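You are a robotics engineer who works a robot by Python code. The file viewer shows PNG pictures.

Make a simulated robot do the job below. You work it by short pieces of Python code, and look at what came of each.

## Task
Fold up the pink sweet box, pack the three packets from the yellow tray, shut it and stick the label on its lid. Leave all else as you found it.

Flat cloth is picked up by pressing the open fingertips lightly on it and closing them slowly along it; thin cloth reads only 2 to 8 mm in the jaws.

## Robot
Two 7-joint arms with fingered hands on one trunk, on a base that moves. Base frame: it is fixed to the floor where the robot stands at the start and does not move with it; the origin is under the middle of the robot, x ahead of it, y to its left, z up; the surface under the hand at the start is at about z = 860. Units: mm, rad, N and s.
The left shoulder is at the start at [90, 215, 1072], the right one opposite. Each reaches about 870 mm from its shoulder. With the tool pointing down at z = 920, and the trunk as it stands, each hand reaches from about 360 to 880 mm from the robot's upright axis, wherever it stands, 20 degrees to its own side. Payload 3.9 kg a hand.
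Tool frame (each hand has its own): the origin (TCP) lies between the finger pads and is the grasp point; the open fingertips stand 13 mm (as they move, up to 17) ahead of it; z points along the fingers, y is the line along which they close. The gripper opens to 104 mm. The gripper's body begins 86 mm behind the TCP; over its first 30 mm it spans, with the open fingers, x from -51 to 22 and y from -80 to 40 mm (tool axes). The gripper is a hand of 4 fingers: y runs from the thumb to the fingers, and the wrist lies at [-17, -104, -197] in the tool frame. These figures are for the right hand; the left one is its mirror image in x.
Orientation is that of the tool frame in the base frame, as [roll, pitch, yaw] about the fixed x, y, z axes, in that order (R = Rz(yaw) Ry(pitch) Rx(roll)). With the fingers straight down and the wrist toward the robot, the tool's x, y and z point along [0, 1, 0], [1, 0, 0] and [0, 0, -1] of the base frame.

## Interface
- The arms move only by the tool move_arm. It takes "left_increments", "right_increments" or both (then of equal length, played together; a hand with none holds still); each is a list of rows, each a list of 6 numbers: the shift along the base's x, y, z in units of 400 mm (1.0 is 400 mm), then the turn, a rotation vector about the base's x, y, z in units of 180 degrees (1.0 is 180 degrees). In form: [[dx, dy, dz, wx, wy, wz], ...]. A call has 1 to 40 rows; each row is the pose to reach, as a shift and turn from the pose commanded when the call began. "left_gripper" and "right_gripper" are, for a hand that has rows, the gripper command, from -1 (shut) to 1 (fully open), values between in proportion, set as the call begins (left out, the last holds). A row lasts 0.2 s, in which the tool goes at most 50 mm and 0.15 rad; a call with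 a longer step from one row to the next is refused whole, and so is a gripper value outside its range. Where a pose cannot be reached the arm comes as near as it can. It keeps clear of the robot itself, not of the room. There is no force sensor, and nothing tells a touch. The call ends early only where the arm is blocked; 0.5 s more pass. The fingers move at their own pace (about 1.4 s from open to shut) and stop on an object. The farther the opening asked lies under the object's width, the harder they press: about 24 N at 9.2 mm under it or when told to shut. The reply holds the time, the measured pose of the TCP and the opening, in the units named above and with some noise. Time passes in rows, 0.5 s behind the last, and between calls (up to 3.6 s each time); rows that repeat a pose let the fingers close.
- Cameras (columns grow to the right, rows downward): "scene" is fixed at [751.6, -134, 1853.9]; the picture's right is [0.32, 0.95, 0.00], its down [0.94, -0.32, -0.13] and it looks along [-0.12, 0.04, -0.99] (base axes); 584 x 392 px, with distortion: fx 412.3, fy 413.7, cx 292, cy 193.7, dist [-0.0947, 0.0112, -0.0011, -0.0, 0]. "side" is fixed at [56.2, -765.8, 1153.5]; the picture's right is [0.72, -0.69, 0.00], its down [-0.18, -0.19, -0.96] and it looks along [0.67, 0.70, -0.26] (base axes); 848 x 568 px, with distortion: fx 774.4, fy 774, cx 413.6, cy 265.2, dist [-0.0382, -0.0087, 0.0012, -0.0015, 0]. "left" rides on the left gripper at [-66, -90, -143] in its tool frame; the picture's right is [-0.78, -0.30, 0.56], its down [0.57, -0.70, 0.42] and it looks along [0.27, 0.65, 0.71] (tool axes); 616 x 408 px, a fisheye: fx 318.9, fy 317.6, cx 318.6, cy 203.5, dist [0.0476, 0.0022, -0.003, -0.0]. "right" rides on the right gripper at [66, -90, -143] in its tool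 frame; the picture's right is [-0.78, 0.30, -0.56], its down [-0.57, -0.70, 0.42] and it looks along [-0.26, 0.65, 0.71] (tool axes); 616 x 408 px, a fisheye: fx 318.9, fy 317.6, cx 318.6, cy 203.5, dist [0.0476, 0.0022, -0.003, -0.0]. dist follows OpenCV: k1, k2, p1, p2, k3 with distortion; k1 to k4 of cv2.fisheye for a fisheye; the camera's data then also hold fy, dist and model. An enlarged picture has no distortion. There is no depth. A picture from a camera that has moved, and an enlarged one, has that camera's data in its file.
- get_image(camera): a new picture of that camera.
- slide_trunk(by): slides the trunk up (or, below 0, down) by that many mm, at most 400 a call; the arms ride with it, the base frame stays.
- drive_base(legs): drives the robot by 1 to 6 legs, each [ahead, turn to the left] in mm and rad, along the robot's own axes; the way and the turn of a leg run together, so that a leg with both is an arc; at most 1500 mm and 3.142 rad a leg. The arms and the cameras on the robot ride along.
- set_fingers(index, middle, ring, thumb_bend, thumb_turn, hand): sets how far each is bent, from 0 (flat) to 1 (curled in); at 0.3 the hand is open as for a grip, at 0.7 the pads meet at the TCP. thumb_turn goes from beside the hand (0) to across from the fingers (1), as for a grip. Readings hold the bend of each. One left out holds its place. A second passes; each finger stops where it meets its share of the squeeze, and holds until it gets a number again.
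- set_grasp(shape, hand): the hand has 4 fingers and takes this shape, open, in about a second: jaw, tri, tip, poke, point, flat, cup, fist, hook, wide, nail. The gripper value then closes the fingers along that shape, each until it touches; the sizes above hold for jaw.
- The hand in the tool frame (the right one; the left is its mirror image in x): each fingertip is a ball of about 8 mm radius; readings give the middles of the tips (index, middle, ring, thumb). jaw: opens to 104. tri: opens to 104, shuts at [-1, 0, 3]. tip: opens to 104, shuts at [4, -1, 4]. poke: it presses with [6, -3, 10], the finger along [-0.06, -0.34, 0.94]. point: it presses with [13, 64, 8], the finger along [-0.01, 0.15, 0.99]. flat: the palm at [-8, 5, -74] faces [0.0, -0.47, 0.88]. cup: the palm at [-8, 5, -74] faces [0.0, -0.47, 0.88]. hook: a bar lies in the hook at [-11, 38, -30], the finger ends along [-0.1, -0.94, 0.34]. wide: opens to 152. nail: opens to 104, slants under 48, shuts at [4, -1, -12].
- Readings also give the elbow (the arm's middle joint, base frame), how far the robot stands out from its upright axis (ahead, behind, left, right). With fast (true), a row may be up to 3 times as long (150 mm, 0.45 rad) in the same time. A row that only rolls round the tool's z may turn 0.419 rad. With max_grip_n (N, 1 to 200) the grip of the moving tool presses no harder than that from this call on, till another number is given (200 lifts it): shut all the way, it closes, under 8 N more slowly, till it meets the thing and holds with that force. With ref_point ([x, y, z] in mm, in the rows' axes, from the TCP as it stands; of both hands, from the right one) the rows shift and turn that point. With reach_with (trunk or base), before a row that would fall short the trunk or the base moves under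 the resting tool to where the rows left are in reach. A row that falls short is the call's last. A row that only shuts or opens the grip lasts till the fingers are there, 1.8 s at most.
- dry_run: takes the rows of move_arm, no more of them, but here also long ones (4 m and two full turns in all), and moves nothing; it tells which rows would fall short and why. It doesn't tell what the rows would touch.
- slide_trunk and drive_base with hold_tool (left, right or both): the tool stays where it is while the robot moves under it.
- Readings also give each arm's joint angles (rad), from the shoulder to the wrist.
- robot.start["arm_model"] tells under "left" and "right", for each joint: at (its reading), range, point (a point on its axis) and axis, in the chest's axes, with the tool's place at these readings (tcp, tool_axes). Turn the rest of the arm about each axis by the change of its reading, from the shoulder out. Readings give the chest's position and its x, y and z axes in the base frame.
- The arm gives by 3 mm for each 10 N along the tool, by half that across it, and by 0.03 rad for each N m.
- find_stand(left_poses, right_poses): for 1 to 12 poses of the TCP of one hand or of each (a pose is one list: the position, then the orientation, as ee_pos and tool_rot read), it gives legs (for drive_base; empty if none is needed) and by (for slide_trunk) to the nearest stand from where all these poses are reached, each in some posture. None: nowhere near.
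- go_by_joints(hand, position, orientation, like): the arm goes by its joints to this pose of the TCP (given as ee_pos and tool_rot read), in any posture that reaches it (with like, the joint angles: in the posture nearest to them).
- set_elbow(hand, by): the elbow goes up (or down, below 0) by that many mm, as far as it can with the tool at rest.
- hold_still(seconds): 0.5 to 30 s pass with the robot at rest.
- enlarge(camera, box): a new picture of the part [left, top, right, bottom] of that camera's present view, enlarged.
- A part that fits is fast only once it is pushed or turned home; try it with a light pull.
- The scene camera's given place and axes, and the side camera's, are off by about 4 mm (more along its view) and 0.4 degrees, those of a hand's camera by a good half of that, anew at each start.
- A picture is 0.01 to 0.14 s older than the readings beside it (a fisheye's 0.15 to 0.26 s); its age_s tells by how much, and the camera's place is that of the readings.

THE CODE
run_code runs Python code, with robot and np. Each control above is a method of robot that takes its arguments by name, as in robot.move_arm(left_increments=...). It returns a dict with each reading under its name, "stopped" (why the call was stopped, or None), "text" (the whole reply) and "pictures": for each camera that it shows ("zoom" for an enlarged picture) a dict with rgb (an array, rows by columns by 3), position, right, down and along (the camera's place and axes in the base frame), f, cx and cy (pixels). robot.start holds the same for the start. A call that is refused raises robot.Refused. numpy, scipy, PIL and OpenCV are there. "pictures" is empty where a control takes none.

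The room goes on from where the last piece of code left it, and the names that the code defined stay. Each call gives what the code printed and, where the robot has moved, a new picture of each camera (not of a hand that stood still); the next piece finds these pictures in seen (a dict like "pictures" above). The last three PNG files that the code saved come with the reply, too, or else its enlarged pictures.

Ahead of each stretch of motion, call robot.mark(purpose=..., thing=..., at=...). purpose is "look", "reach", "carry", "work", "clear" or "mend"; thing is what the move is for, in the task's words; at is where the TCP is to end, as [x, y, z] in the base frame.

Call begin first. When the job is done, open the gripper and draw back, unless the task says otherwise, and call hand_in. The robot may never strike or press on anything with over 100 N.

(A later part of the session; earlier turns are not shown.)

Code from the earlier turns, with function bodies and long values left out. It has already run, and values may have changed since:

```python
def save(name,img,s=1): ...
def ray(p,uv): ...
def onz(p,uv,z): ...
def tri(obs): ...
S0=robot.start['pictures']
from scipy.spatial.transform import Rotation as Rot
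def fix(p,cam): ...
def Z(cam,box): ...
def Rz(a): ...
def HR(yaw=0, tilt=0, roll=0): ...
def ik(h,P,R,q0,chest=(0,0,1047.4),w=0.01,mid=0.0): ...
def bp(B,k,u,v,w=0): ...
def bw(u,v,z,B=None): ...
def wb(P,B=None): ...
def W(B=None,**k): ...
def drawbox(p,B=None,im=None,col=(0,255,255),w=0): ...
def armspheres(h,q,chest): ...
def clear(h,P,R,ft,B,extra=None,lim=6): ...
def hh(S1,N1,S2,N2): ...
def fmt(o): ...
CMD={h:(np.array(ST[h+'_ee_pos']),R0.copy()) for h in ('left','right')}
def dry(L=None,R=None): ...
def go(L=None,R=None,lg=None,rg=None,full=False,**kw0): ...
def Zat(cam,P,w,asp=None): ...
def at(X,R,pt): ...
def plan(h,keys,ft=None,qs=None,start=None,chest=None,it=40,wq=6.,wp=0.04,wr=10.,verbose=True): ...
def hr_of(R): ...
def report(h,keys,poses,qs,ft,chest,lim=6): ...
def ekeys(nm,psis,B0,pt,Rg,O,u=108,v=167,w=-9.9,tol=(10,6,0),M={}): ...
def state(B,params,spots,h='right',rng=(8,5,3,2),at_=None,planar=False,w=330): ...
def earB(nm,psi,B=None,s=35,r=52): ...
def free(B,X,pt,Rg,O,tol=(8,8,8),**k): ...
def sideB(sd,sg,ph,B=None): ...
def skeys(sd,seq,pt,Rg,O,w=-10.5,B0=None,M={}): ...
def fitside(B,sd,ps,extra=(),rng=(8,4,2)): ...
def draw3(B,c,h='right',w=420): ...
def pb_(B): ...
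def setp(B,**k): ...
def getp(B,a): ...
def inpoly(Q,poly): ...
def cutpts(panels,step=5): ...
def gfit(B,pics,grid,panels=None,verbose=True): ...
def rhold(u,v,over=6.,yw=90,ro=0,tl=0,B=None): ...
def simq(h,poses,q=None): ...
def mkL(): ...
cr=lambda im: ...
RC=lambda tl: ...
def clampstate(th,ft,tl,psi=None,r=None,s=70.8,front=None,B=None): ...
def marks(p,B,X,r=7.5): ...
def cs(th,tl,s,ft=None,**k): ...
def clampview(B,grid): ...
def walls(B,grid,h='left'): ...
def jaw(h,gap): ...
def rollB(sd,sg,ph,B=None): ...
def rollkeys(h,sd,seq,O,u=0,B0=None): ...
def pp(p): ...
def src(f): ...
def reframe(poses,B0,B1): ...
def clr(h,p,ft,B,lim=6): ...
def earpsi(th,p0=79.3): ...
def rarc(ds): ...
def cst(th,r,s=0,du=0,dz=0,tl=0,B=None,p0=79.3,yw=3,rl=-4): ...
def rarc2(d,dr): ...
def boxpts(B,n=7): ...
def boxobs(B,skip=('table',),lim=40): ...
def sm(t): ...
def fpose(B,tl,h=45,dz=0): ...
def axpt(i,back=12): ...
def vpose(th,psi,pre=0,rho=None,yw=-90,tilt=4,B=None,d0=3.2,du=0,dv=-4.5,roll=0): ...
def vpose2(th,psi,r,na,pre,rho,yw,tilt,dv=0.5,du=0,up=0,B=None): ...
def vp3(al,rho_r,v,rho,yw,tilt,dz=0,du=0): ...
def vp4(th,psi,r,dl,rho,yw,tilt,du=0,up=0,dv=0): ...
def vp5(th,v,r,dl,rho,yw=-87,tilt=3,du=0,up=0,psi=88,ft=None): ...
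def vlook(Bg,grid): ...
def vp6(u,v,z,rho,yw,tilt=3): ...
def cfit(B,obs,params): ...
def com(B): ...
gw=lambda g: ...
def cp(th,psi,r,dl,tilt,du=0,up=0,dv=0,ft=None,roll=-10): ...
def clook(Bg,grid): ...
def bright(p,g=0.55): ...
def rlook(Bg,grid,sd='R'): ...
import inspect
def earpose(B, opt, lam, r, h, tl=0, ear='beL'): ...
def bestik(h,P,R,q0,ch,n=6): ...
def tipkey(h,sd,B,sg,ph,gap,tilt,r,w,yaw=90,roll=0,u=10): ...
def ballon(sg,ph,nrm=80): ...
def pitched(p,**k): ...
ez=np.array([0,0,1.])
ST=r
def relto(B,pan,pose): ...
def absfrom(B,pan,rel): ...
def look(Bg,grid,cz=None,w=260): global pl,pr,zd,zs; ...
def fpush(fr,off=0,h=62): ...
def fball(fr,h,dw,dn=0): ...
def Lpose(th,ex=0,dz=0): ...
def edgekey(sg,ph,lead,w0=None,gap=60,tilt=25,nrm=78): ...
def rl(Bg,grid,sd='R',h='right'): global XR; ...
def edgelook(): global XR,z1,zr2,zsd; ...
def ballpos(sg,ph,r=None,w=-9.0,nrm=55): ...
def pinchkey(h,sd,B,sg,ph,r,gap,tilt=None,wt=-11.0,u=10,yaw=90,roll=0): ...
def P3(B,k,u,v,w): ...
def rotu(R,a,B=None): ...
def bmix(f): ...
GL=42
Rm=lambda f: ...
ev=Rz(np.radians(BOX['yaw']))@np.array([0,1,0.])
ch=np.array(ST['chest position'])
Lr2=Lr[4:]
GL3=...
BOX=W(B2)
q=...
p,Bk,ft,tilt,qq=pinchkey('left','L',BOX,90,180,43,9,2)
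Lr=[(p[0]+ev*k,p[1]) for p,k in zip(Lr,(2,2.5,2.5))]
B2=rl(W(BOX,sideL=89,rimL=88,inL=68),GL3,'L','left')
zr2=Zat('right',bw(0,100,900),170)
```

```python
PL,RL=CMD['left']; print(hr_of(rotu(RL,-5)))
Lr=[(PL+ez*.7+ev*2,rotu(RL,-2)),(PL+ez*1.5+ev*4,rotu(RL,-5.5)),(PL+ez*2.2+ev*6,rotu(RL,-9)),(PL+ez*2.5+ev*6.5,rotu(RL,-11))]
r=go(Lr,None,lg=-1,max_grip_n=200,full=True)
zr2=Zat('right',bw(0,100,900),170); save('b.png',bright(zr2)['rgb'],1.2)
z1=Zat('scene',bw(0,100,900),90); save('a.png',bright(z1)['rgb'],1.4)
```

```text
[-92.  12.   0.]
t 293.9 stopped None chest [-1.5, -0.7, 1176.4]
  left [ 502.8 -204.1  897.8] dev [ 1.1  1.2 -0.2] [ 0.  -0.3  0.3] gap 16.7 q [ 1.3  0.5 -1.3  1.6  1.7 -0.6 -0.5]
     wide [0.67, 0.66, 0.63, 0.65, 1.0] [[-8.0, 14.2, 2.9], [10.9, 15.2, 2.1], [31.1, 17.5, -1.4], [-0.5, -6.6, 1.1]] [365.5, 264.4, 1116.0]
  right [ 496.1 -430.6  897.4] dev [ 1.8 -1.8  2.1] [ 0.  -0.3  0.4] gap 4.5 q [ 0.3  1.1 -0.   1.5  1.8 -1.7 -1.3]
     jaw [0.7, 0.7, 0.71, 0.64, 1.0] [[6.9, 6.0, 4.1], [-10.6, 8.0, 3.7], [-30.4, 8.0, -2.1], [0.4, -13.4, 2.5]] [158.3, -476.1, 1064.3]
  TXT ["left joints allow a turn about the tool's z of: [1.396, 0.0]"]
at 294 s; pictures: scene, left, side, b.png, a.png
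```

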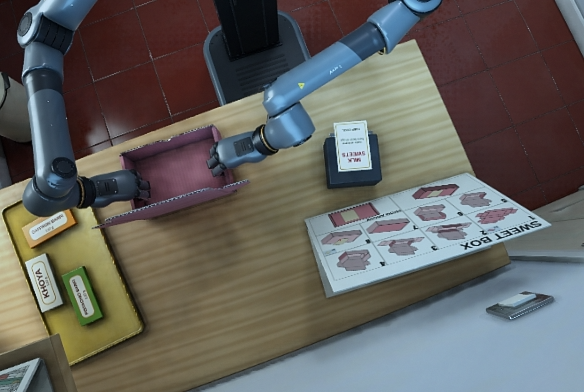

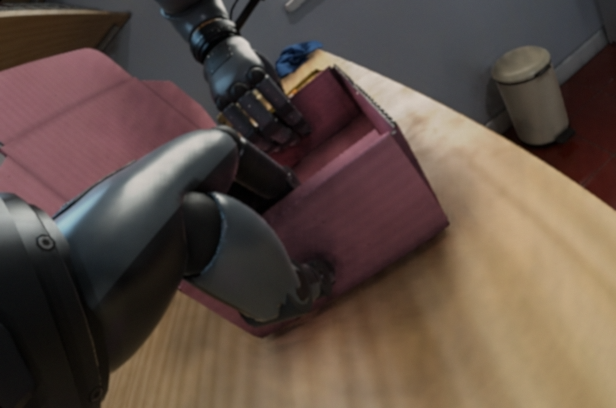

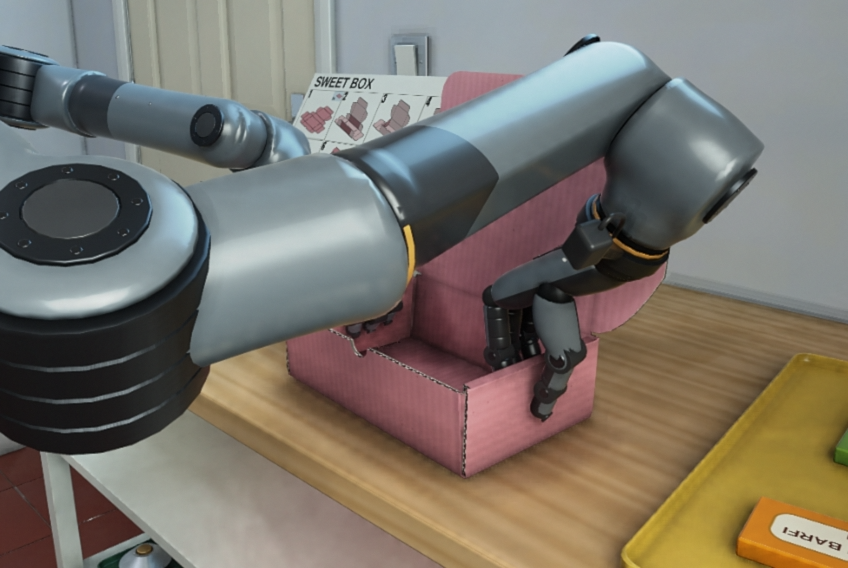

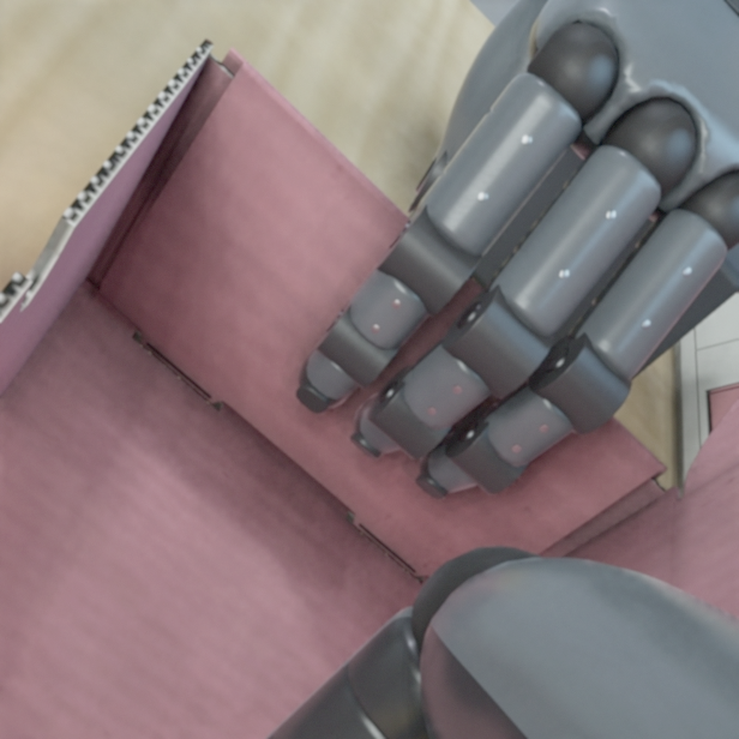

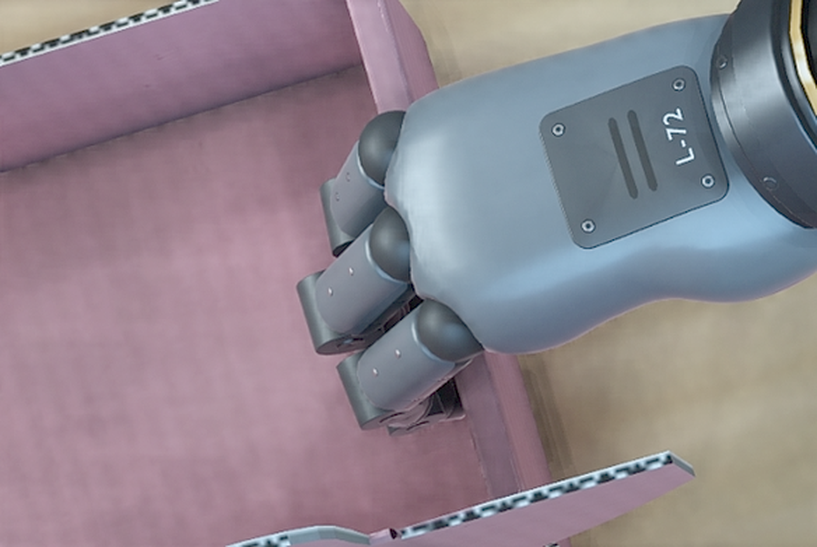

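```python
PL,RL=CMD['left']
Lr=[(PL-ez*2.5+ev*.5,rotu(RL,4)),(PL-ez*5+ev*1,rotu(RL,8)),(PL-ez*7+ev*1.5,rotu(RL,12))]
r=go(Lr,None,full=True)
zr2=Zat('right',bw(-20,105,875),110); zl2=Zat('left',bw(-20,-105,875),110)
B2=look(W(BOX,rimL=90,inL=90,sideL=90,feL=90,beL=90),[{'x':(3,1),'y':(3,1),'yaw':(1.5,.5)},{'front':(3,1)},{'back':(2,.5)}])
save('c.png',np.hstack([bright(zr2)['rgb'],bright(zl2,.5)['rgb']]),1.1)
```

```text
t 295.0 stopped None chest [-1.7, -0.9, 1176.5]
  left [ 501.5 -204.3  893.1] dev [-0.2 -0.5  2.1] [-0.6 -0.1 -0.1] gap 11.5 q [ 1.4  0.4 -1.4  1.5  1.6 -0.7 -0.3]
     wide [0.67, 0.66, 0.65, 0.68, 1.0] [[-8.0, 12.3, 3.5], [10.8, 13.9, 2.9], [30.3, 14.7, -0.9], [0.2, -6.4, 0.9]] [378.0, 237.0, 1144.2]
  right [ 496.3 -430.1  897.7] dev [ 2.  -1.3  2.4] [-0.  -0.3  0.4] gap 4.5 q [ 0.3  1.1 -0.   1.5  1.8 -1.7 -1.3]
     jaw [0.7, 0.7, 0.71, 0.64, 1.0] [[6.9, 6.0, 4.1], [-10.6, 8.0, 3.7], [-30.1, 10.1, -1.9], [0.4, -13.4, 2.5]] [158.3, -476.1, 1064.3]
  TXT ["left joints allow a turn about the tool's z of: [1.047, -0.175]"]
gfit {'x': 500.5, 'y': -319.3, 'yaw': -2.0, 'front': 84.6, 'back': 85.0} 849
at 295 s; pictures: scene, left, side, a.png, b.png, c.png
```

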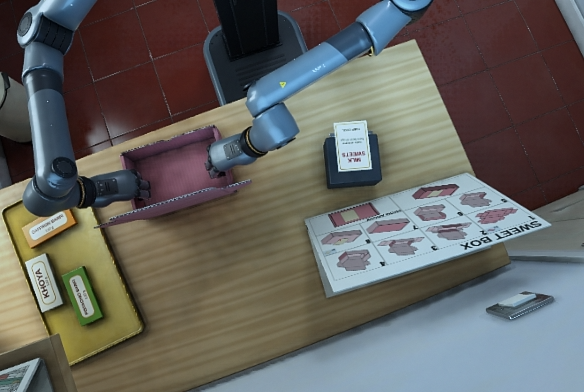

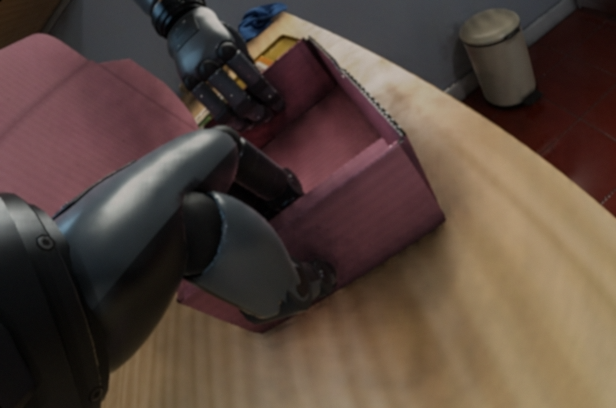

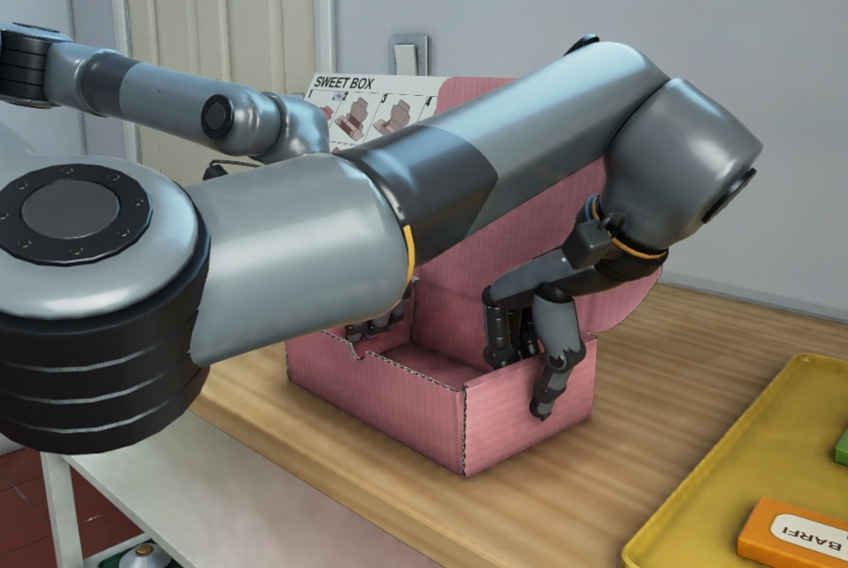

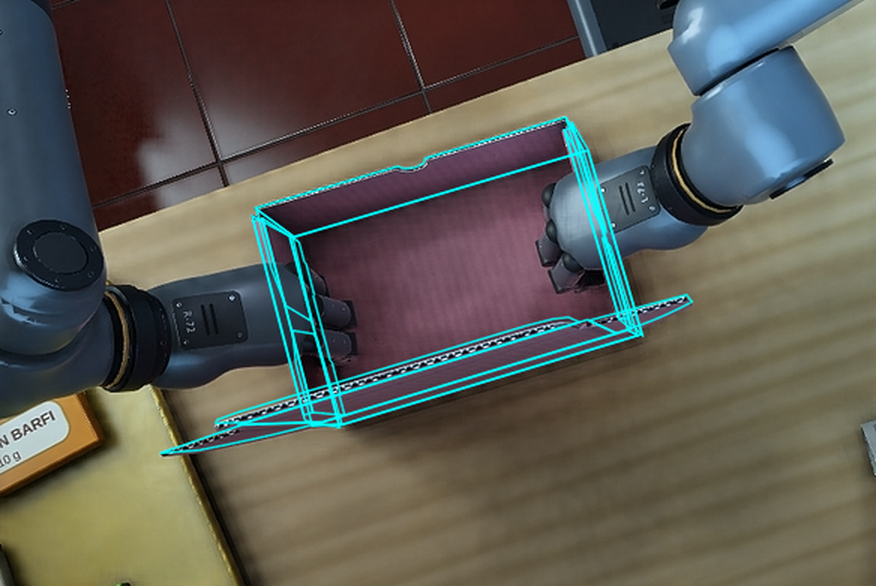

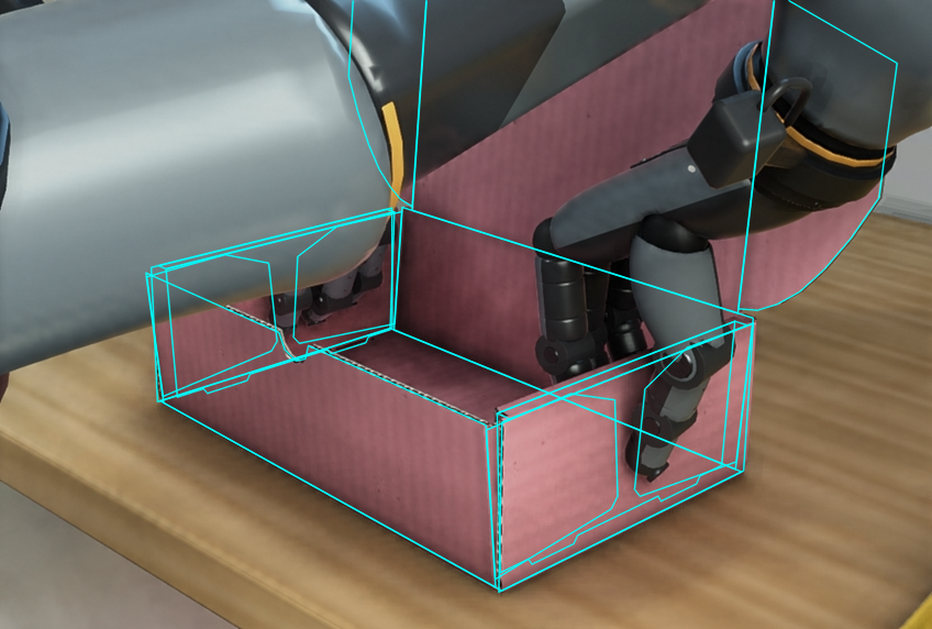

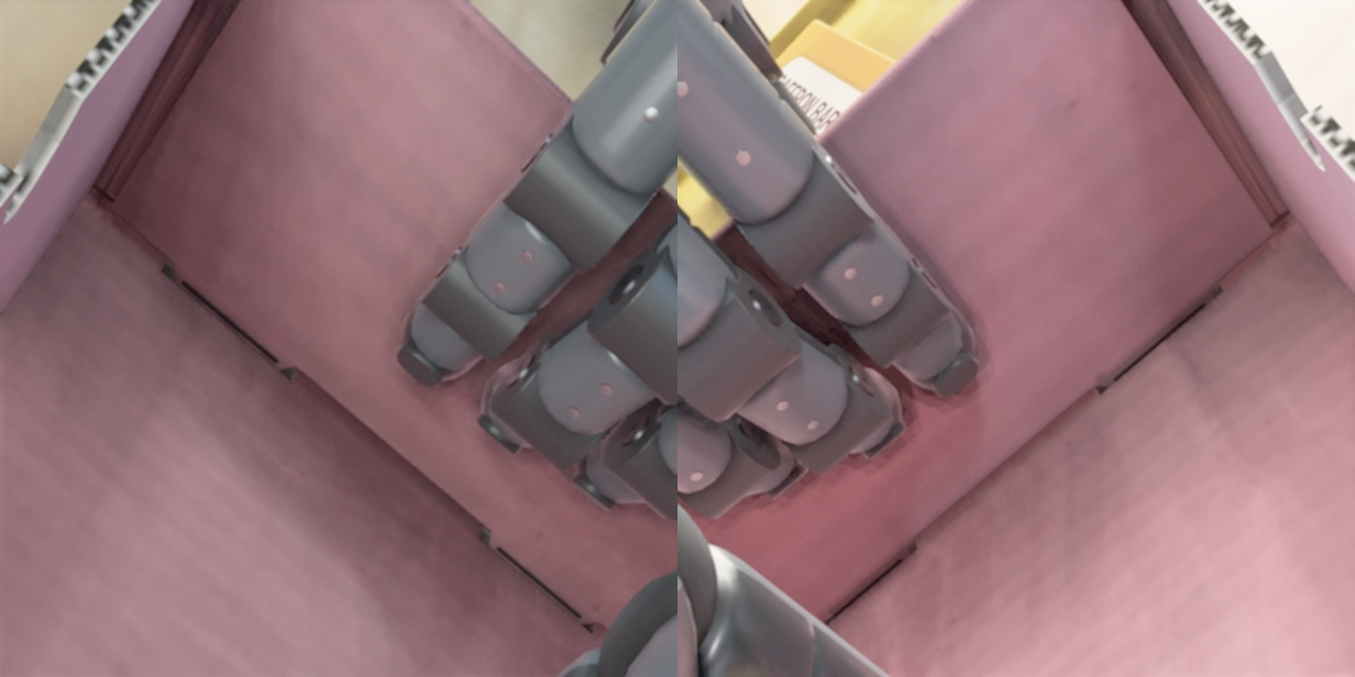

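```python
BOX=B2
def wingpose(h,B,om,lam,s,d,al,pit):
    # handshake pinch on a wing; al = heading of the hand from +u toward the middle, pit = pitch down
    sd='L' if h=='left' else 'R'; sv=1 if sd=='L' else -1
    Bk=W(B,**{'wing'+sd:om,'lid':lam+90-B['back']})
    X=bp(Bk,'wing'+sd,143+s,sv*(105.3+d),0)
    a=np.radians(al); p=np.radians(pit)
    z=np.array([np.cos(a)*np.cos(p),-sv*np.sin(a)*np.cos(p),-np.sin(p)]); y=np.array([np.sin(a),sv*np.cos(a),0])
    R=Rz(np.radians(B['yaw']))@np.c_[np.cross(y,z),y,z]
    return at(X,R,[0,0,3.5])
WS=[(0,-3,85,45),(30,-2,60,45),(60,0,40,45),(93,0,22,45),(93,25,22,33),(93,48,22,22)]
ch=np.array(ST['chest position'])
for bx,by,byaw in ((500,-319,-2),(520,-220,-15),(530,-150,-10)):
    B=W(BOX,x=bx,y=by,yaw=byaw,tuck=47); print('box',bx,by,byaw)
    qs={'left':np.array([.8,.6,-.3,1.6,0.,-1.,0.5]),'right':np.array([.5,.8,.3,1.4,0.,-1.,-.5])}
    for om,lam,al,pit in WS:
        Bk=W(B,wingL=om,wingR=om,lid=lam+5); s=f'{om},{lam}'; SS=[]
        for h in ('left','right'):
            P,R=wingpose(h,B,om,lam,103,44,al,pit)
            q,e,a,PP=(bestik(h,P,R,qs[h],ch) if om==0 else ik(h,P,R,qs[h],ch,0.02)); qs[h]=q
            o,S,N=clear(h,P,R,jaw(h,3),Bk,armspheres(h,q,ch),8); SS+=[S,N]
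            s+=f' |{h[0]} e{e:.0f} {q.round(1)} '+fmt({k:v for k,v in o.items() if not k[1].startswith('wing')})
        print(s,'HH',hh(*SS))
zt=Zat('scene',np.array([620,-660,880.]),170); save('a.png',zt['rgb'],1.6)
```

```text
box 500 -319 -2
0,-3 |l e0 [ 0.6 -0.2 -0.5  1.7  0.1 -1.3  1.2]  |r e0 [ 0.8  0.4  1.   1.4  0.6 -2.  -0. ]  HH (223, 'arm', 'arm')
30,-2 |l e0 [ 0.6 -0.2 -0.7  1.7 -0.4 -1.5  1.7]  |r e0 [ 0.8  0.1  1.   1.9  0.3 -1.9  0.2]  HH (115, 'arm', 'arm')
60,0 |l e0 [ 0.6 -0.4 -0.8  1.5 -0.6 -1.7  2. ]  |r e0 [ 0.7 -0.1  0.9  2.1 -0.  -1.7  0.4]  HH (26, 'arm', 'arm')
93,0 |l e0 [ 1.  -0.4 -1.   1.2 -0.4 -2.   2.5]  |r e0 [ 0.7 -0.4  0.8  2.2 -0.4 -1.5  0.6]  HH (-53, 'arm', 'arm')
93,25 |l e0 [ 0.8 -0.3 -1.2  1.4 -0.5 -2.   2.7]  |r e0 [ 0.2 -0.4  0.6  2.4 -0.1 -1.3  0.8]  HH (-63, 'arm', 'arm')
93,48 |l e0 [ 0.7 -0.2 -1.4  1.4 -0.6 -1.9  2.9] ringtip/rimL:1 ringtip/sideL:1 ringtip/feL:3 ring/rimL:3 ring/sideL:3 ringtip/inL:3 ring/feL:6 ring/inL:7 |r e0 [-0.2 -0.4  0.5  2.4  0.2 -0.9  0.9] ringtip/rimR:1 ringtip/sideR:1 ringtip/feR:3 ring/rimR:3 ring/sideR:3 ringtip/inR:3 ring/feR:6 ring/inR:7 HH (-29, 'arm', 'arm')
box 520 -220 -15
0,-3 |l e0 [ 0.7  0.  -0.3  1.6  0.6 -1.3  0.8]  |r e0 [ 0.5  0.2  0.7  2.   0.7 -1.8  0.4]  HH (274, 'indextip', 'indextip')
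30,-2 |l e0 [ 0.6 -0.1 -0.5  1.8  0.  -1.4  1.3]  |r e0 [ 0.3  0.   0.5  2.3  0.2 -1.7  0.7]  HH (239, 'arm', 'arm')
60,0 |l e0 [ 0.5 -0.2 -0.7  1.8 -0.4 -1.5  1.7]  |r e0 [ 0.2 -0.1  0.3  2.4 -0.3 -1.6  1. ]  HH (94, 'arm', 'arm')
93,0 |l e0 [ 0.6 -0.3 -0.7  1.6 -0.6 -1.7  2. ]  |r e0 [ 0.2 -0.2  0.   2.3 -0.7 -1.5  1.4]  HH (-51, 'arm', 'arm')
93,25 |l e0 [ 0.4 -0.1 -0.9  1.8 -0.8 -1.5  2.2]  |r e0 [-0.2 -0.2 -0.2  2.4 -0.8 -1.2  1.6]  HH (-25, 'arm', 'arm')
93,48 |l e0 [ 0.3  0.  -1.1  1.8 -0.9 -1.4  2.5] ringtip/rimL:1 ringtip/sideL:1 ringtip/feL:3 ring/rimL:3 ring/sideL:3 ringtip/inL:3 ring/feL:6 ring/inL:7 |r e0 [-0.6 -0.3 -0.2  2.4 -0.9 -0.7  1.9] ringtip/rimR:1 ringtip/sideR:1 ringtip/feR:3 ring/rimR:3 ring/sideR:3 ringtip/inR:3 ring/feR:6 ring/inR:7 HH (0, 'arm', 'arm')
box 530 -150 -10
0,-3 |l e0 [ 0.6  0.2 -0.2  1.8  0.7 -1.4  0.8]  |r e0 [ 0.5  0.1  0.6  2.   0.6 -1.8  0.5]  HH (274, 'indextip', 'indextip')
30,-2 |l e0 [ 0.5  0.  -0.4  2.   0.1 -1.4  1.3]  |r e0 [ 0.4 -0.1  0.4  2.3  0.1 -1.6  0.7]  HH (241, 'arm', 'arm')
60,0 |l e0 [ 0.5 -0.  -0.6  1.9 -0.4 -1.5  1.6]  |r e0 [ 0.2 -0.2  0.1  2.3 -0.4 -1.5  1.1]  HH (95, 'arm', 'arm')
93,0 |l e0 [ 0.5 -0.2 -0.7  1.8 -0.6 -1.7  1.9]  |r e0 [ 0.2 -0.3 -0.1  2.2 -0.8 -1.5  1.4]  HH (-47, 'arm', 'arm')
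93,25 |l e0 [ 0.3 -0.  -0.9  1.9 -0.8 -1.6  2.2]  |r e0 [-0.2 -0.2 -0.3  2.4 -0.9 -1.2  1.7]  HH (-26, 'arm', 'arm')
93,48 |l e0 [ 0.2  0.1 -1.   1.9 -0.9 -1.4  2.5] ringtip/rimL:1 ringtip/sideL:1 ringtip/feL:3 ring/rimL:3 ring/sideL:3 ringtip/inL:3 ring/feL:6 ring/inL:7 |r e0 [-0.5 -0.1 -0.4  2.3 -1.  -0.8  2.1] ringtip/rimR:1 ringtip/sideR:1 ringtip/feR:3 ring/rimR:3 ring/sideR:3 ringtip/inR:3 ring/feR:6 ring/inR:7 HH (2, 'arm', 'arm')
at 295 s; pictures: a.png
```

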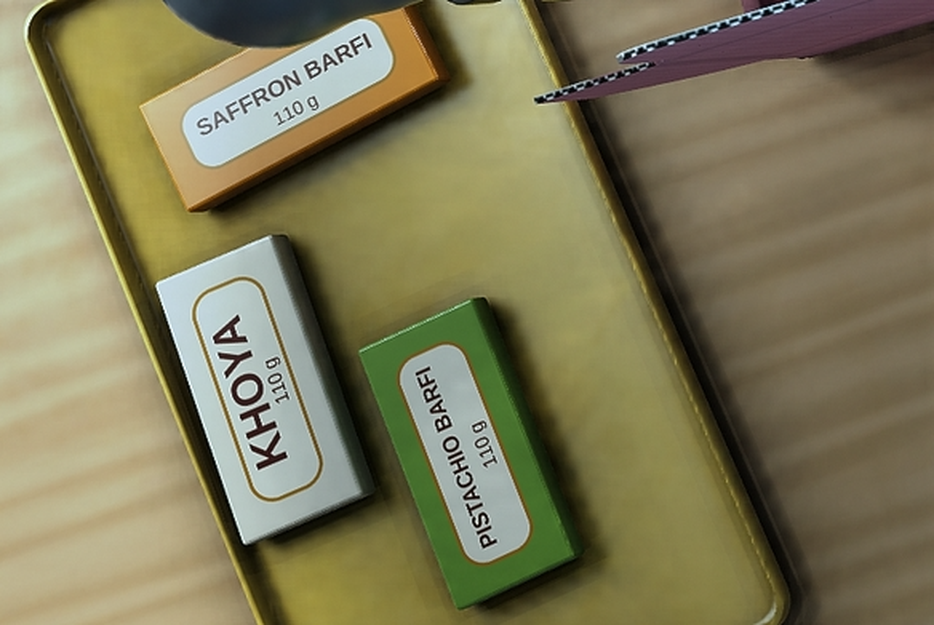

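```python
s=1/1.6
PK={'white':[(156,284),(275,235),(361,495),(245,544)],'green':[(360,351),(474,297),(569,556),(457,608)],'orange':[(140,106),(403,8),(441,80),(189,211)]}
for k,c in PK.items():
    for z in (885,890):
        X=np.array([onz(zt,np.array(p)*s,z) if True else 0 for p in c]) if False else None
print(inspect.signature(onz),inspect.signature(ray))
zo=Z('side',[640,400,848,568]); save('a.png',zo['rgb'],1.1)
zt2=Zat('scene',np.array([670,-670,880.]),100); save('b.png',zt2['rgb'],1.7)
zb=Z('scene',[170,0,350,120]); save('c.png',zb['rgb'],1.3)
```

```text
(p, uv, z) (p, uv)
at 295 s; pictures: a.png, b.png, c.png
```

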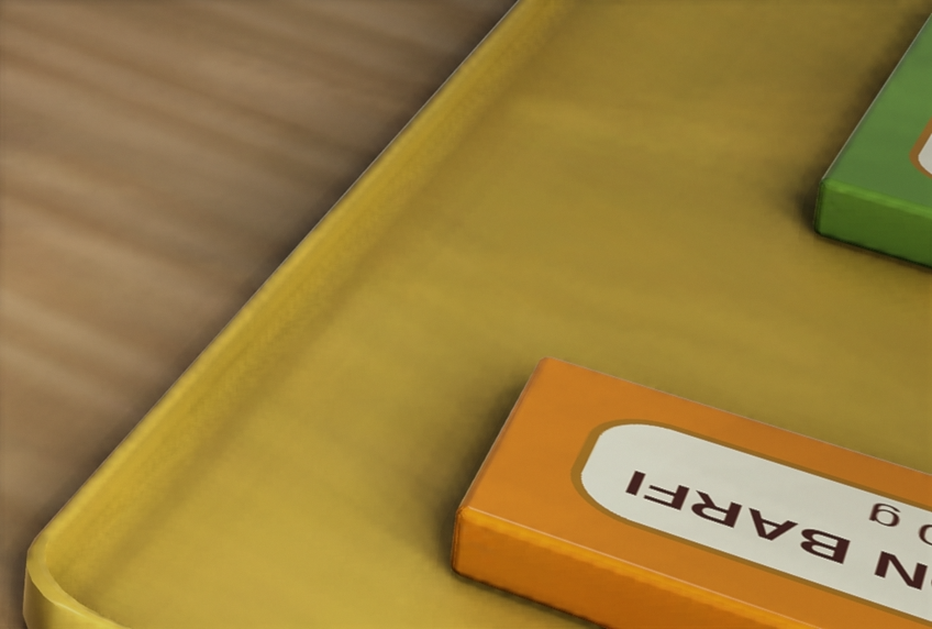

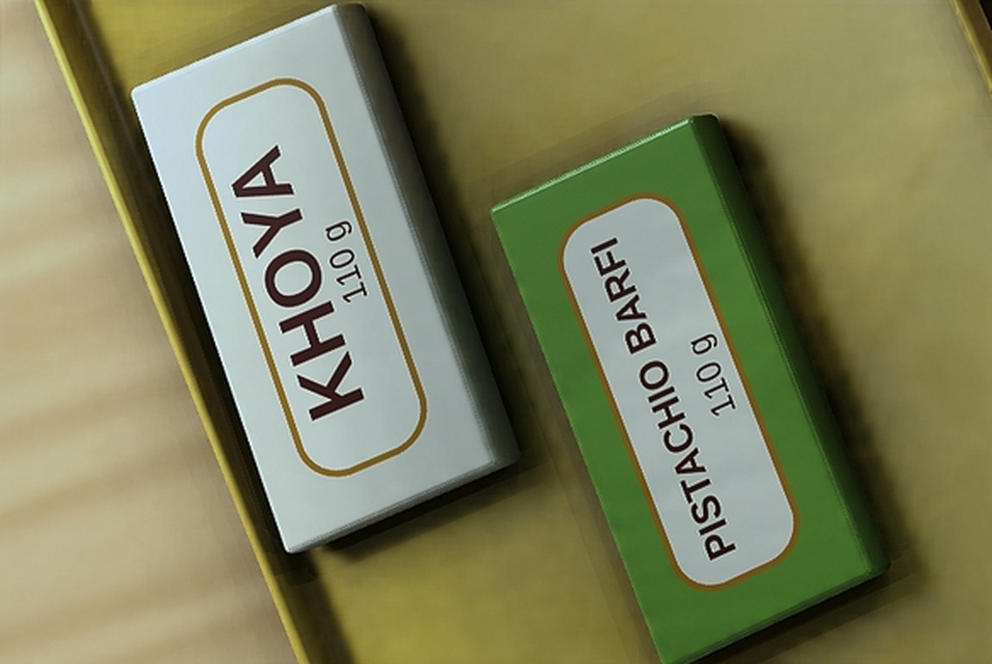

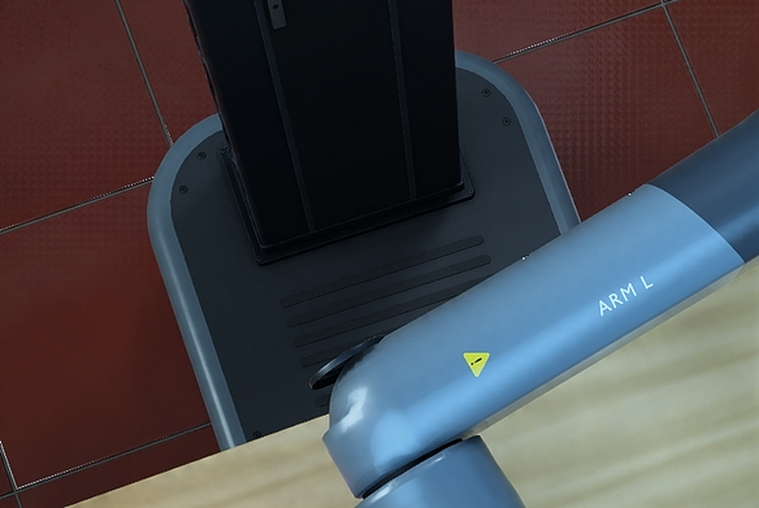

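```python
def O3(p,uv,z): return np.ravel(onz(p,np.array(uv,float),z))
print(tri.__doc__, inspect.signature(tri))
def tri2(obs):
    A=np.zeros((3,3));b=np.zeros(3)
    for p,uv in obs:
        d=O3(p,uv,800.)-np.array(p['position']); d/=np.linalg.norm(d); M=np.eye(3)-np.outer(d,d); A+=M; b+=M@np.array(p['position'])
    return np.linalg.solve(A,b)
print('green corner',tri2([(zt2,np.array((692,114))/1.7),(zo,np.array((820,180))/1.1)]).round(1))
print('orange corner',tri2([(zt,np.array((441,80))/1.6),(zo,np.array((546,357))/1.1)]).round(1))
print('green bottom',tri2([(zt2,np.array((716,116))/1.7),(zo,np.array((815,232))/1.1)]).round(1))
# heights from side camera
for nm,top,bot in (('green',(820,180),(815,234)),('orange',(458,508),(453,569))):
    b=O3(zo,np.array(bot)/1.1,863.)
    zz=min(np.arange(870,900,.25),key=lambda z:np.linalg.norm(O3(zo,np.array(top)/1.1,z)[:2]-b[:2])); print(nm,b.round(1),zz)
for nm,p,sc,c in (('white',zt2,1.7,[(131,92),(333,4),(496,462),(288,553)]),('green',zt2,1.7,[(491,210),(692,114),(870,572),(663,668)]),('orange',zt,1.6,[(140,106),(403,8),(441,80),(189,211)])):
    X=np.array([O3(p,np.array(u)/sc,884.) for u in c]); print(nm,X[:,:2].round(1).tolist(),X.mean(0).round(1),[round(np.linalg.norm(X[i]-X[(i+1)%4]),1) for i in range(4)])
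for u in ((45,0),(150,255),(310,660)): print('rim',O3(zt2,np.array(u)/1.7,878.).round(1))
```

```text
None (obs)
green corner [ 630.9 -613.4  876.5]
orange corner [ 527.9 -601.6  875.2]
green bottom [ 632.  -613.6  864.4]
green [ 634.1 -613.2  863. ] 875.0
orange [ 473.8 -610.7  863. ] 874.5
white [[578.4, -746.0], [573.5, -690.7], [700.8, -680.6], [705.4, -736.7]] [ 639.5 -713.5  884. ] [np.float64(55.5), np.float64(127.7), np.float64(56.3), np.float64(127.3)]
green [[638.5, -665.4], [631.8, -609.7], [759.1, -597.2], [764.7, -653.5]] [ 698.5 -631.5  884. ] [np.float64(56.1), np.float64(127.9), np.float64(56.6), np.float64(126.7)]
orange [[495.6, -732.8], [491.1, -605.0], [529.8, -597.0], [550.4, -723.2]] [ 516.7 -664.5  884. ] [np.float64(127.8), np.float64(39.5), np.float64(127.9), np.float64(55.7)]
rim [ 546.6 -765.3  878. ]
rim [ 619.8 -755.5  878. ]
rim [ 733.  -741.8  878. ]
at 295 s; pictures: none, as the robot has not moved
```

```python
PKT={}
for nm,p,sc,c in (('white',zt2,1.7,[(131,92),(333,4),(496,462),(288,553)]),('green',zt2,1.7,[(491,210),(692,114),(870,572),(663,668)])):
    X=np.array([O3(p,np.array(u)/sc,876.) for u in c]); d=(X[2]+X[3]-X[0]-X[1]); PKT[nm]=(X.mean(0),np.degrees(np.arctan2(d[1],d[0])))
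X=np.array([O3(zt,np.array(u)/1.6,876.) for u in [(140,106),(441,80),(189,211)]]); d=X[1]-X[2]; PKT['orange']=((X[0]+X[1])/2,np.degrees(np.arctan2(d[1],d[0])))
print({k:(v[0].round(1),round(v[1],1)) for k,v in PKT.items()})
def pkgrasp(nm,off,lean=4,z=875.):
    c,a=PKT[nm]; e=np.array([np.cos(np.radians(a)),np.sin(np.radians(a)),0])
    R=HR(a-90,0,lean); P=c+e*off; P[2]=z; return P,R
for cx,cz in ((0,1176),(0,1100),(0,1047),(50,1176),(50,1100),(80,1176)):
    chx=np.array([cx,0,cz]); s=f'{cx},{cz}'
    for nm,off in (('green',-12),('white',-12),('orange',10)):
        P,R=pkgrasp(nm,off); q,e,a,PP=bestik('right',P,R,np.array([1.2,.6,.3,.6,0,-1.,0.8]),chx,4); s+=f' | {nm} e{e:.0f} a{a:.2f} {q.round(1)}'
    print(s)
print(O3(fix(S0['scene'],'scene'),(275,88),200.))
```

```text
{'white': (array([ 638.6, -718.3,  876. ]), np.float64(4.4)), 'green': (array([ 698.1, -635.6,  876. ]), np.float64(5.5)), 'orange': (array([ 510.7, -669.3,  876. ]), np.float64(99.3))}
0,1176 | green e6 a0.01 [ 1.2  0.8 -1.9  0.4  1.5 -1.   1.5] | white e4 a0.01 [ 1.1  1.  -1.7  0.4  1.5 -0.9  1.4] | orange e0 a0.00 [ 0.5  0.7  0.7  1.1  0.7 -1.6 -0.8]
0,1100 | green e0 a0.00 [ 1.2  0.8 -1.1  0.3  0.9 -1.2  1.4] | white e0 a0.00 [ 1.1  0.9 -0.7  0.3  0.7 -1.1  1.2] | orange e0 a0.00 [ 0.5  0.8  0.7  1.1  0.8 -1.7 -0.7]
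0,1047 | green e0 a0.00 [ 1.3  0.9 -0.9  0.4  0.7 -1.3  1.3] | white e0 a0.00 [ 1.2  0.9 -0.5  0.3  0.4 -1.2  1.1] | orange e0 a0.00 [ 0.6  0.8  0.8  1.1  0.7 -1.8 -0.7]
50,1176 | green e0 a0.00 [ 0.8  0.6  0.3  0.7 -0.3 -1.3  1.2] | white e0 a0.00 [ 0.7  0.7  0.4  0.7 -0.2 -1.2  1.1] | orange e0 a0.00 [ 0.4  0.6  0.9  1.2  0.6 -1.7 -0.9]
50,1100 | green e0 a0.00 [ 0.9  0.6  0.3  0.8 -0.3 -1.4  1.1] | white e0 a0.00 [ 0.8  0.7  0.4  0.8 -0.2 -1.4  1. ] | orange e0 a0.00 [ 0.4  0.7  0.9  1.3  0.7 -1.8 -0.8]
80,1176 | green e0 a0.00 [ 0.7  0.5  0.4  0.9 -0.3 -1.4  1.1] | white e0 a0.00 [ 0.6  0.6  0.5  0.9 -0.3 -1.3  1. ] | orange e0 a0.00 [ 0.3  0.7  0.9  1.4  0.8 -1.7 -0.8]
[101.5  31.7 200. ]
at 295 s; pictures: none, as the robot has not moved
```

```python
zr0=Z('right',[0,60,200,260]); save('a.png',bright(zr0)['rgb'],1.3)
s0=fix(S0['scene'],'scene'); save('b.png',s0['rgb'][0:140,170:370],4)
print(robot.start['stands out'])
r_=robot.find_stand(right_poses=[list(pkgrasp('green',-12)[0])+list(Rot.from_matrix(pkgrasp('green',-12)[1]).as_euler('xyz')),list(pkgrasp('white',-12)[0])+list(Rot.from_matrix(pkgrasp('white',-12)[1]).as_euler('xyz'))]); print(r_['text'])
```

```text
[683.0, 235.0, 351.0, 546.0]
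legs: [[0.0, -1.25], [237.2, 0.0], [0.0, 1.25]]
by: 0.0
at 295 s; pictures: scene, side, a.png, b.png
```

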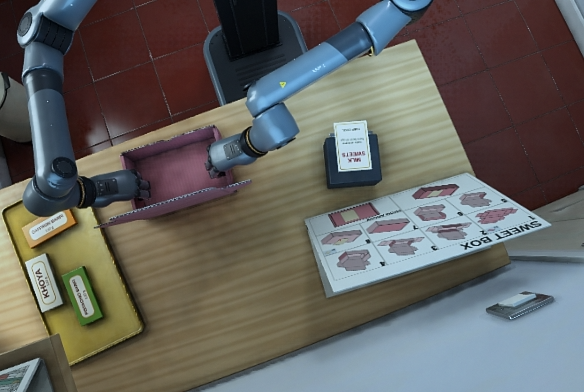

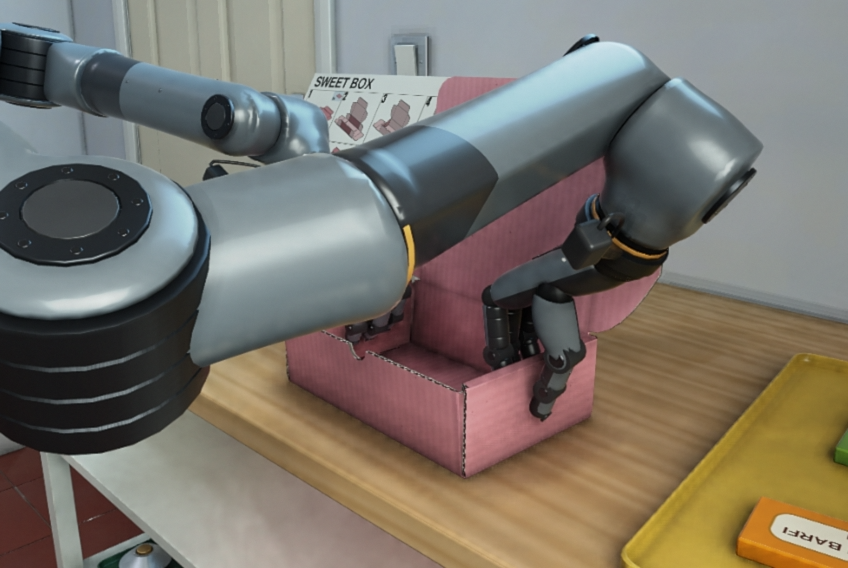

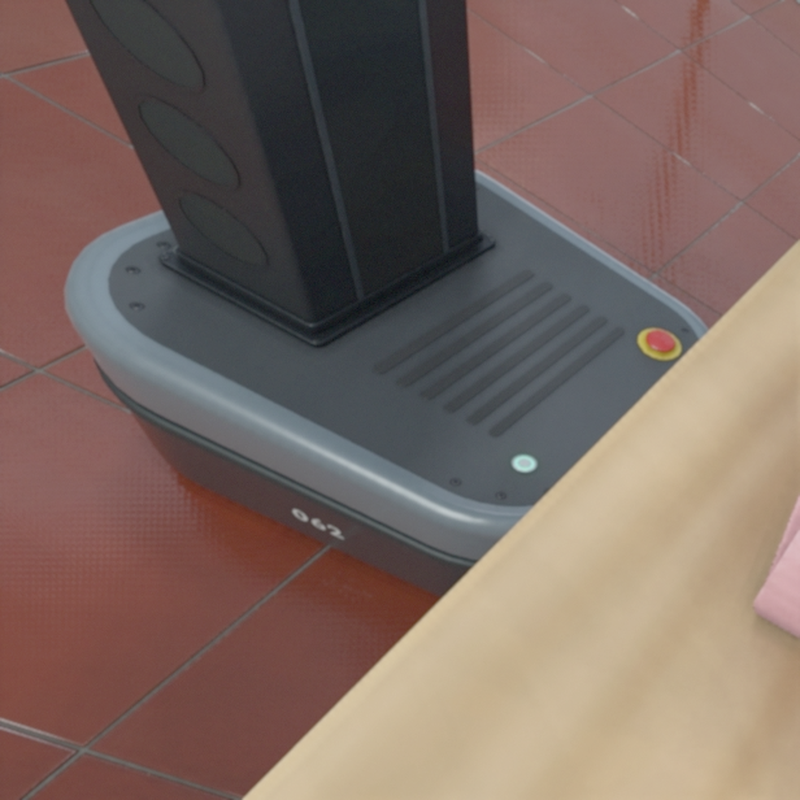

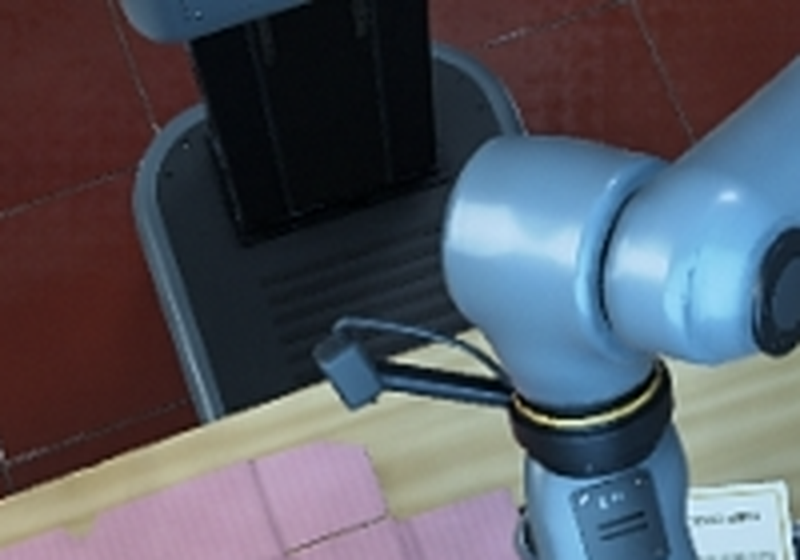

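```python
chx=np.array([50,0,1176.])
def wtest(B,alL,alR,pL=45,pR=45):
    qs={'left':np.array([.6,.1,-.3,1.8,.6,-1.3,.8]),'right':np.array([.5,.2,.7,2.,.6,-1.8,.4])}; out=[]
    for om,lam,f,dp in ((0,-3,0,0),(50,0,.7,0),(93,0,1,0),(93,25,1,10),(93,46,1,18)):
        Bk=W(B,wingL=om,wingR=om,lid=lam+5); SS=[]; s=''
        for h,al,p0 in (('left',alL,pL),('right',alR,pR)):
            P,R=wingpose(h,B,om,lam,105,44,85+(al-85)*f,p0-dp)
            q,e,a,PP=ik(h,P,R,qs[h],chx,0.02); qs[h]=q
            o,S,N=clear(h,P,R,jaw(h,3),Bk,armspheres(h,q,chx),5); SS+=[S,N]
            s+=(f' {h[0]}IK{e:.0f}' if e>1 else '')+''.join(f' {h[0]}:{k[0]}/{k[1]}{v:.0f}' for k,v in o.items() if not k[1].startswith('wing') and 'tip' not in k[0])
        out.append(f'{hh(*SS)[0]}{s}')
    print(alL,alR,pL,pR,out,qs['left'].round(1),qs['right'].round(1))
for bx,by,byaw in ((570,-190,-10),(570,-230,-20)):
    B=W(BOX,x=bx,y=by,yaw=byaw,tuck=47); print('box',bx,by,byaw)
    for a in ((35,35),(45,45),(55,15),(15,55),(55,25),(25,55),(25,25,60,30),(25,25,30,60),(30,30,30,30)): wtest(B,*a)
```

```text
box 570 -190 -10
35 35 45 45 ['274', '158', '17', '38 rIK3', '77'] [ 0.2  0.1 -1.   2.  -0.8 -1.3  2.2] [-0.5  0.1 -0.2  2.5 -0.4 -0.9  1.7]
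45 45 45 45 ['274', '197', '75', '90 rIK12', '151'] [ 0.1  0.1 -0.9  2.1 -0.6 -1.1  2. ] [-0.6  0.6 -0.1  2.5 -0.2 -0.7  2. ]
55 15 45 45 ['274', '165', '29', '48', '66'] [ 0.   0.1 -0.8  2.1 -0.4 -0.9  1.7] [-0.5 -0.2 -0.3  2.4 -1.  -1.   2. ]
15 55 45 45 ['274', '150', '18', '23 rIK8', '90'] [ 0.3 -0.  -1.1  1.8 -0.9 -1.7  2.5] [-0.6  0.6  0.   2.5  0.2 -0.6  1.7]
55 25 45 45 ['274', '183', '51', '75', '91'] [ 0.   0.1 -0.8  2.1 -0.4 -0.9  1.7] [-0.5 -0.3 -0.3  2.4 -0.7 -0.8  1.6]
25 55 45 45 ['274', '171', '42', '48 rIK8', '121'] [ 0.3  0.1 -1.   1.9 -0.9 -1.5  2.4] [-0.6  0.6  0.   2.5  0.2 -0.6  1.7]
25 25 60 30 ['275', '127', '-15', '3', '21 l:thumb/tuck-3 r:ring/sideR5 r:ring/rimR5'] [ 0.4  0.  -1.   1.9 -0.6 -1.8  2.2] [-0.7 -0.4 -0.2  2.4 -0.7 -0.4  1.8]
25 25 30 60 ['275', '127', '-13', '14', '34 l:ring/sideL5 l:ring/rimL5 r:thumb/tuck-3'] [ 0.   0.  -1.   1.8 -1.2 -1.1  2.7] [-0.3 -0.  -0.3  2.5 -0.6 -1.3  1.6]
30 30 30 30 ['277', '125', '10', '34', '60 l:ring/sideL5 l:ring/rimL5 r:ring/sideR5 r:ring/rimR5'] [-0.   0.  -0.9  1.9 -1.2 -1.   2.6] [-0.6 -0.4 -0.2  2.4 -0.3 -0.4  1.4]
box 570 -230 -20
35 35 45 45 ['274', '162', '17', '39 rIK4', '67'] [ 0.2  0.  -0.9  1.9 -0.7 -1.1  2.1] [-0.5 -0.1 -0.2  2.5 -0.6 -0.9  1.7]
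45 45 45 45 ['274', '201', '75', '93 rIK18', '164'] [ 0.1 -0.  -0.8  2.  -0.4 -1.   1.8] [-0.7  0.8 -0.1  2.5 -0.4 -0.8  2.4]
55 15 45 45 ['274', '166', '25', '46', '68'] [ 0.1 -0.  -0.7  2.  -0.1 -0.9  1.5] [-0.4 -0.1 -0.3  2.3 -1.1 -1.1  2.1]
15 55 45 45 ['274', '156', '22', '31 rIK21', '99'] [ 0.4 -0.  -1.1  1.7 -0.8 -1.5  2.5] [-0.7  0.7  0.   2.5 -0.1 -0.6  2.1]
55 25 45 45 ['274', '185', '49', '72', '91'] [ 0.1 -0.  -0.7  2.  -0.1 -0.9  1.5] [-0.5 -0.3 -0.3  2.4 -0.9 -0.8  1.8]
25 55 45 45 ['274', '176', '47', '56 rIK21', '130'] [ 0.3  0.  -1.   1.8 -0.8 -1.3  2.3] [-0.7  0.7  0.   2.5 -0.1 -0.6  2.1]
25 25 60 30 ['275', '130', '-8', '15', '47 l:thumb/tuck-3 r:ring/sideR5 r:ring/rimR5'] [ 0.5  0.  -1.   1.8 -0.5 -1.6  2.1] [-0.7 -0.4 -0.2  2.3 -1.1 -0.4  2.2]
25 25 30 60 ['275', '128', '-14', '14', '38 l:ring/sideL5 l:ring/rimL5 r:thumb/tuck-3'] [ 0.  -0.1 -0.9  1.8 -1.1 -0.9  2.5] [-0.3 -0.  -0.2  2.4 -0.8 -1.4  1.7]
30 30 30 30 ['277', '124', '12', '33', '54 l:ring/sideL5 l:ring/rimL5 r:ring/sideR5 r:ring/rimR5'] [-0.  -0.1 -0.8  1.8 -1.1 -0.7  2.4] [-0.7 -0.4 -0.2  2.4 -0.8 -0.4  1.9]
at 295 s; pictures: none, as the robot has not moved
```

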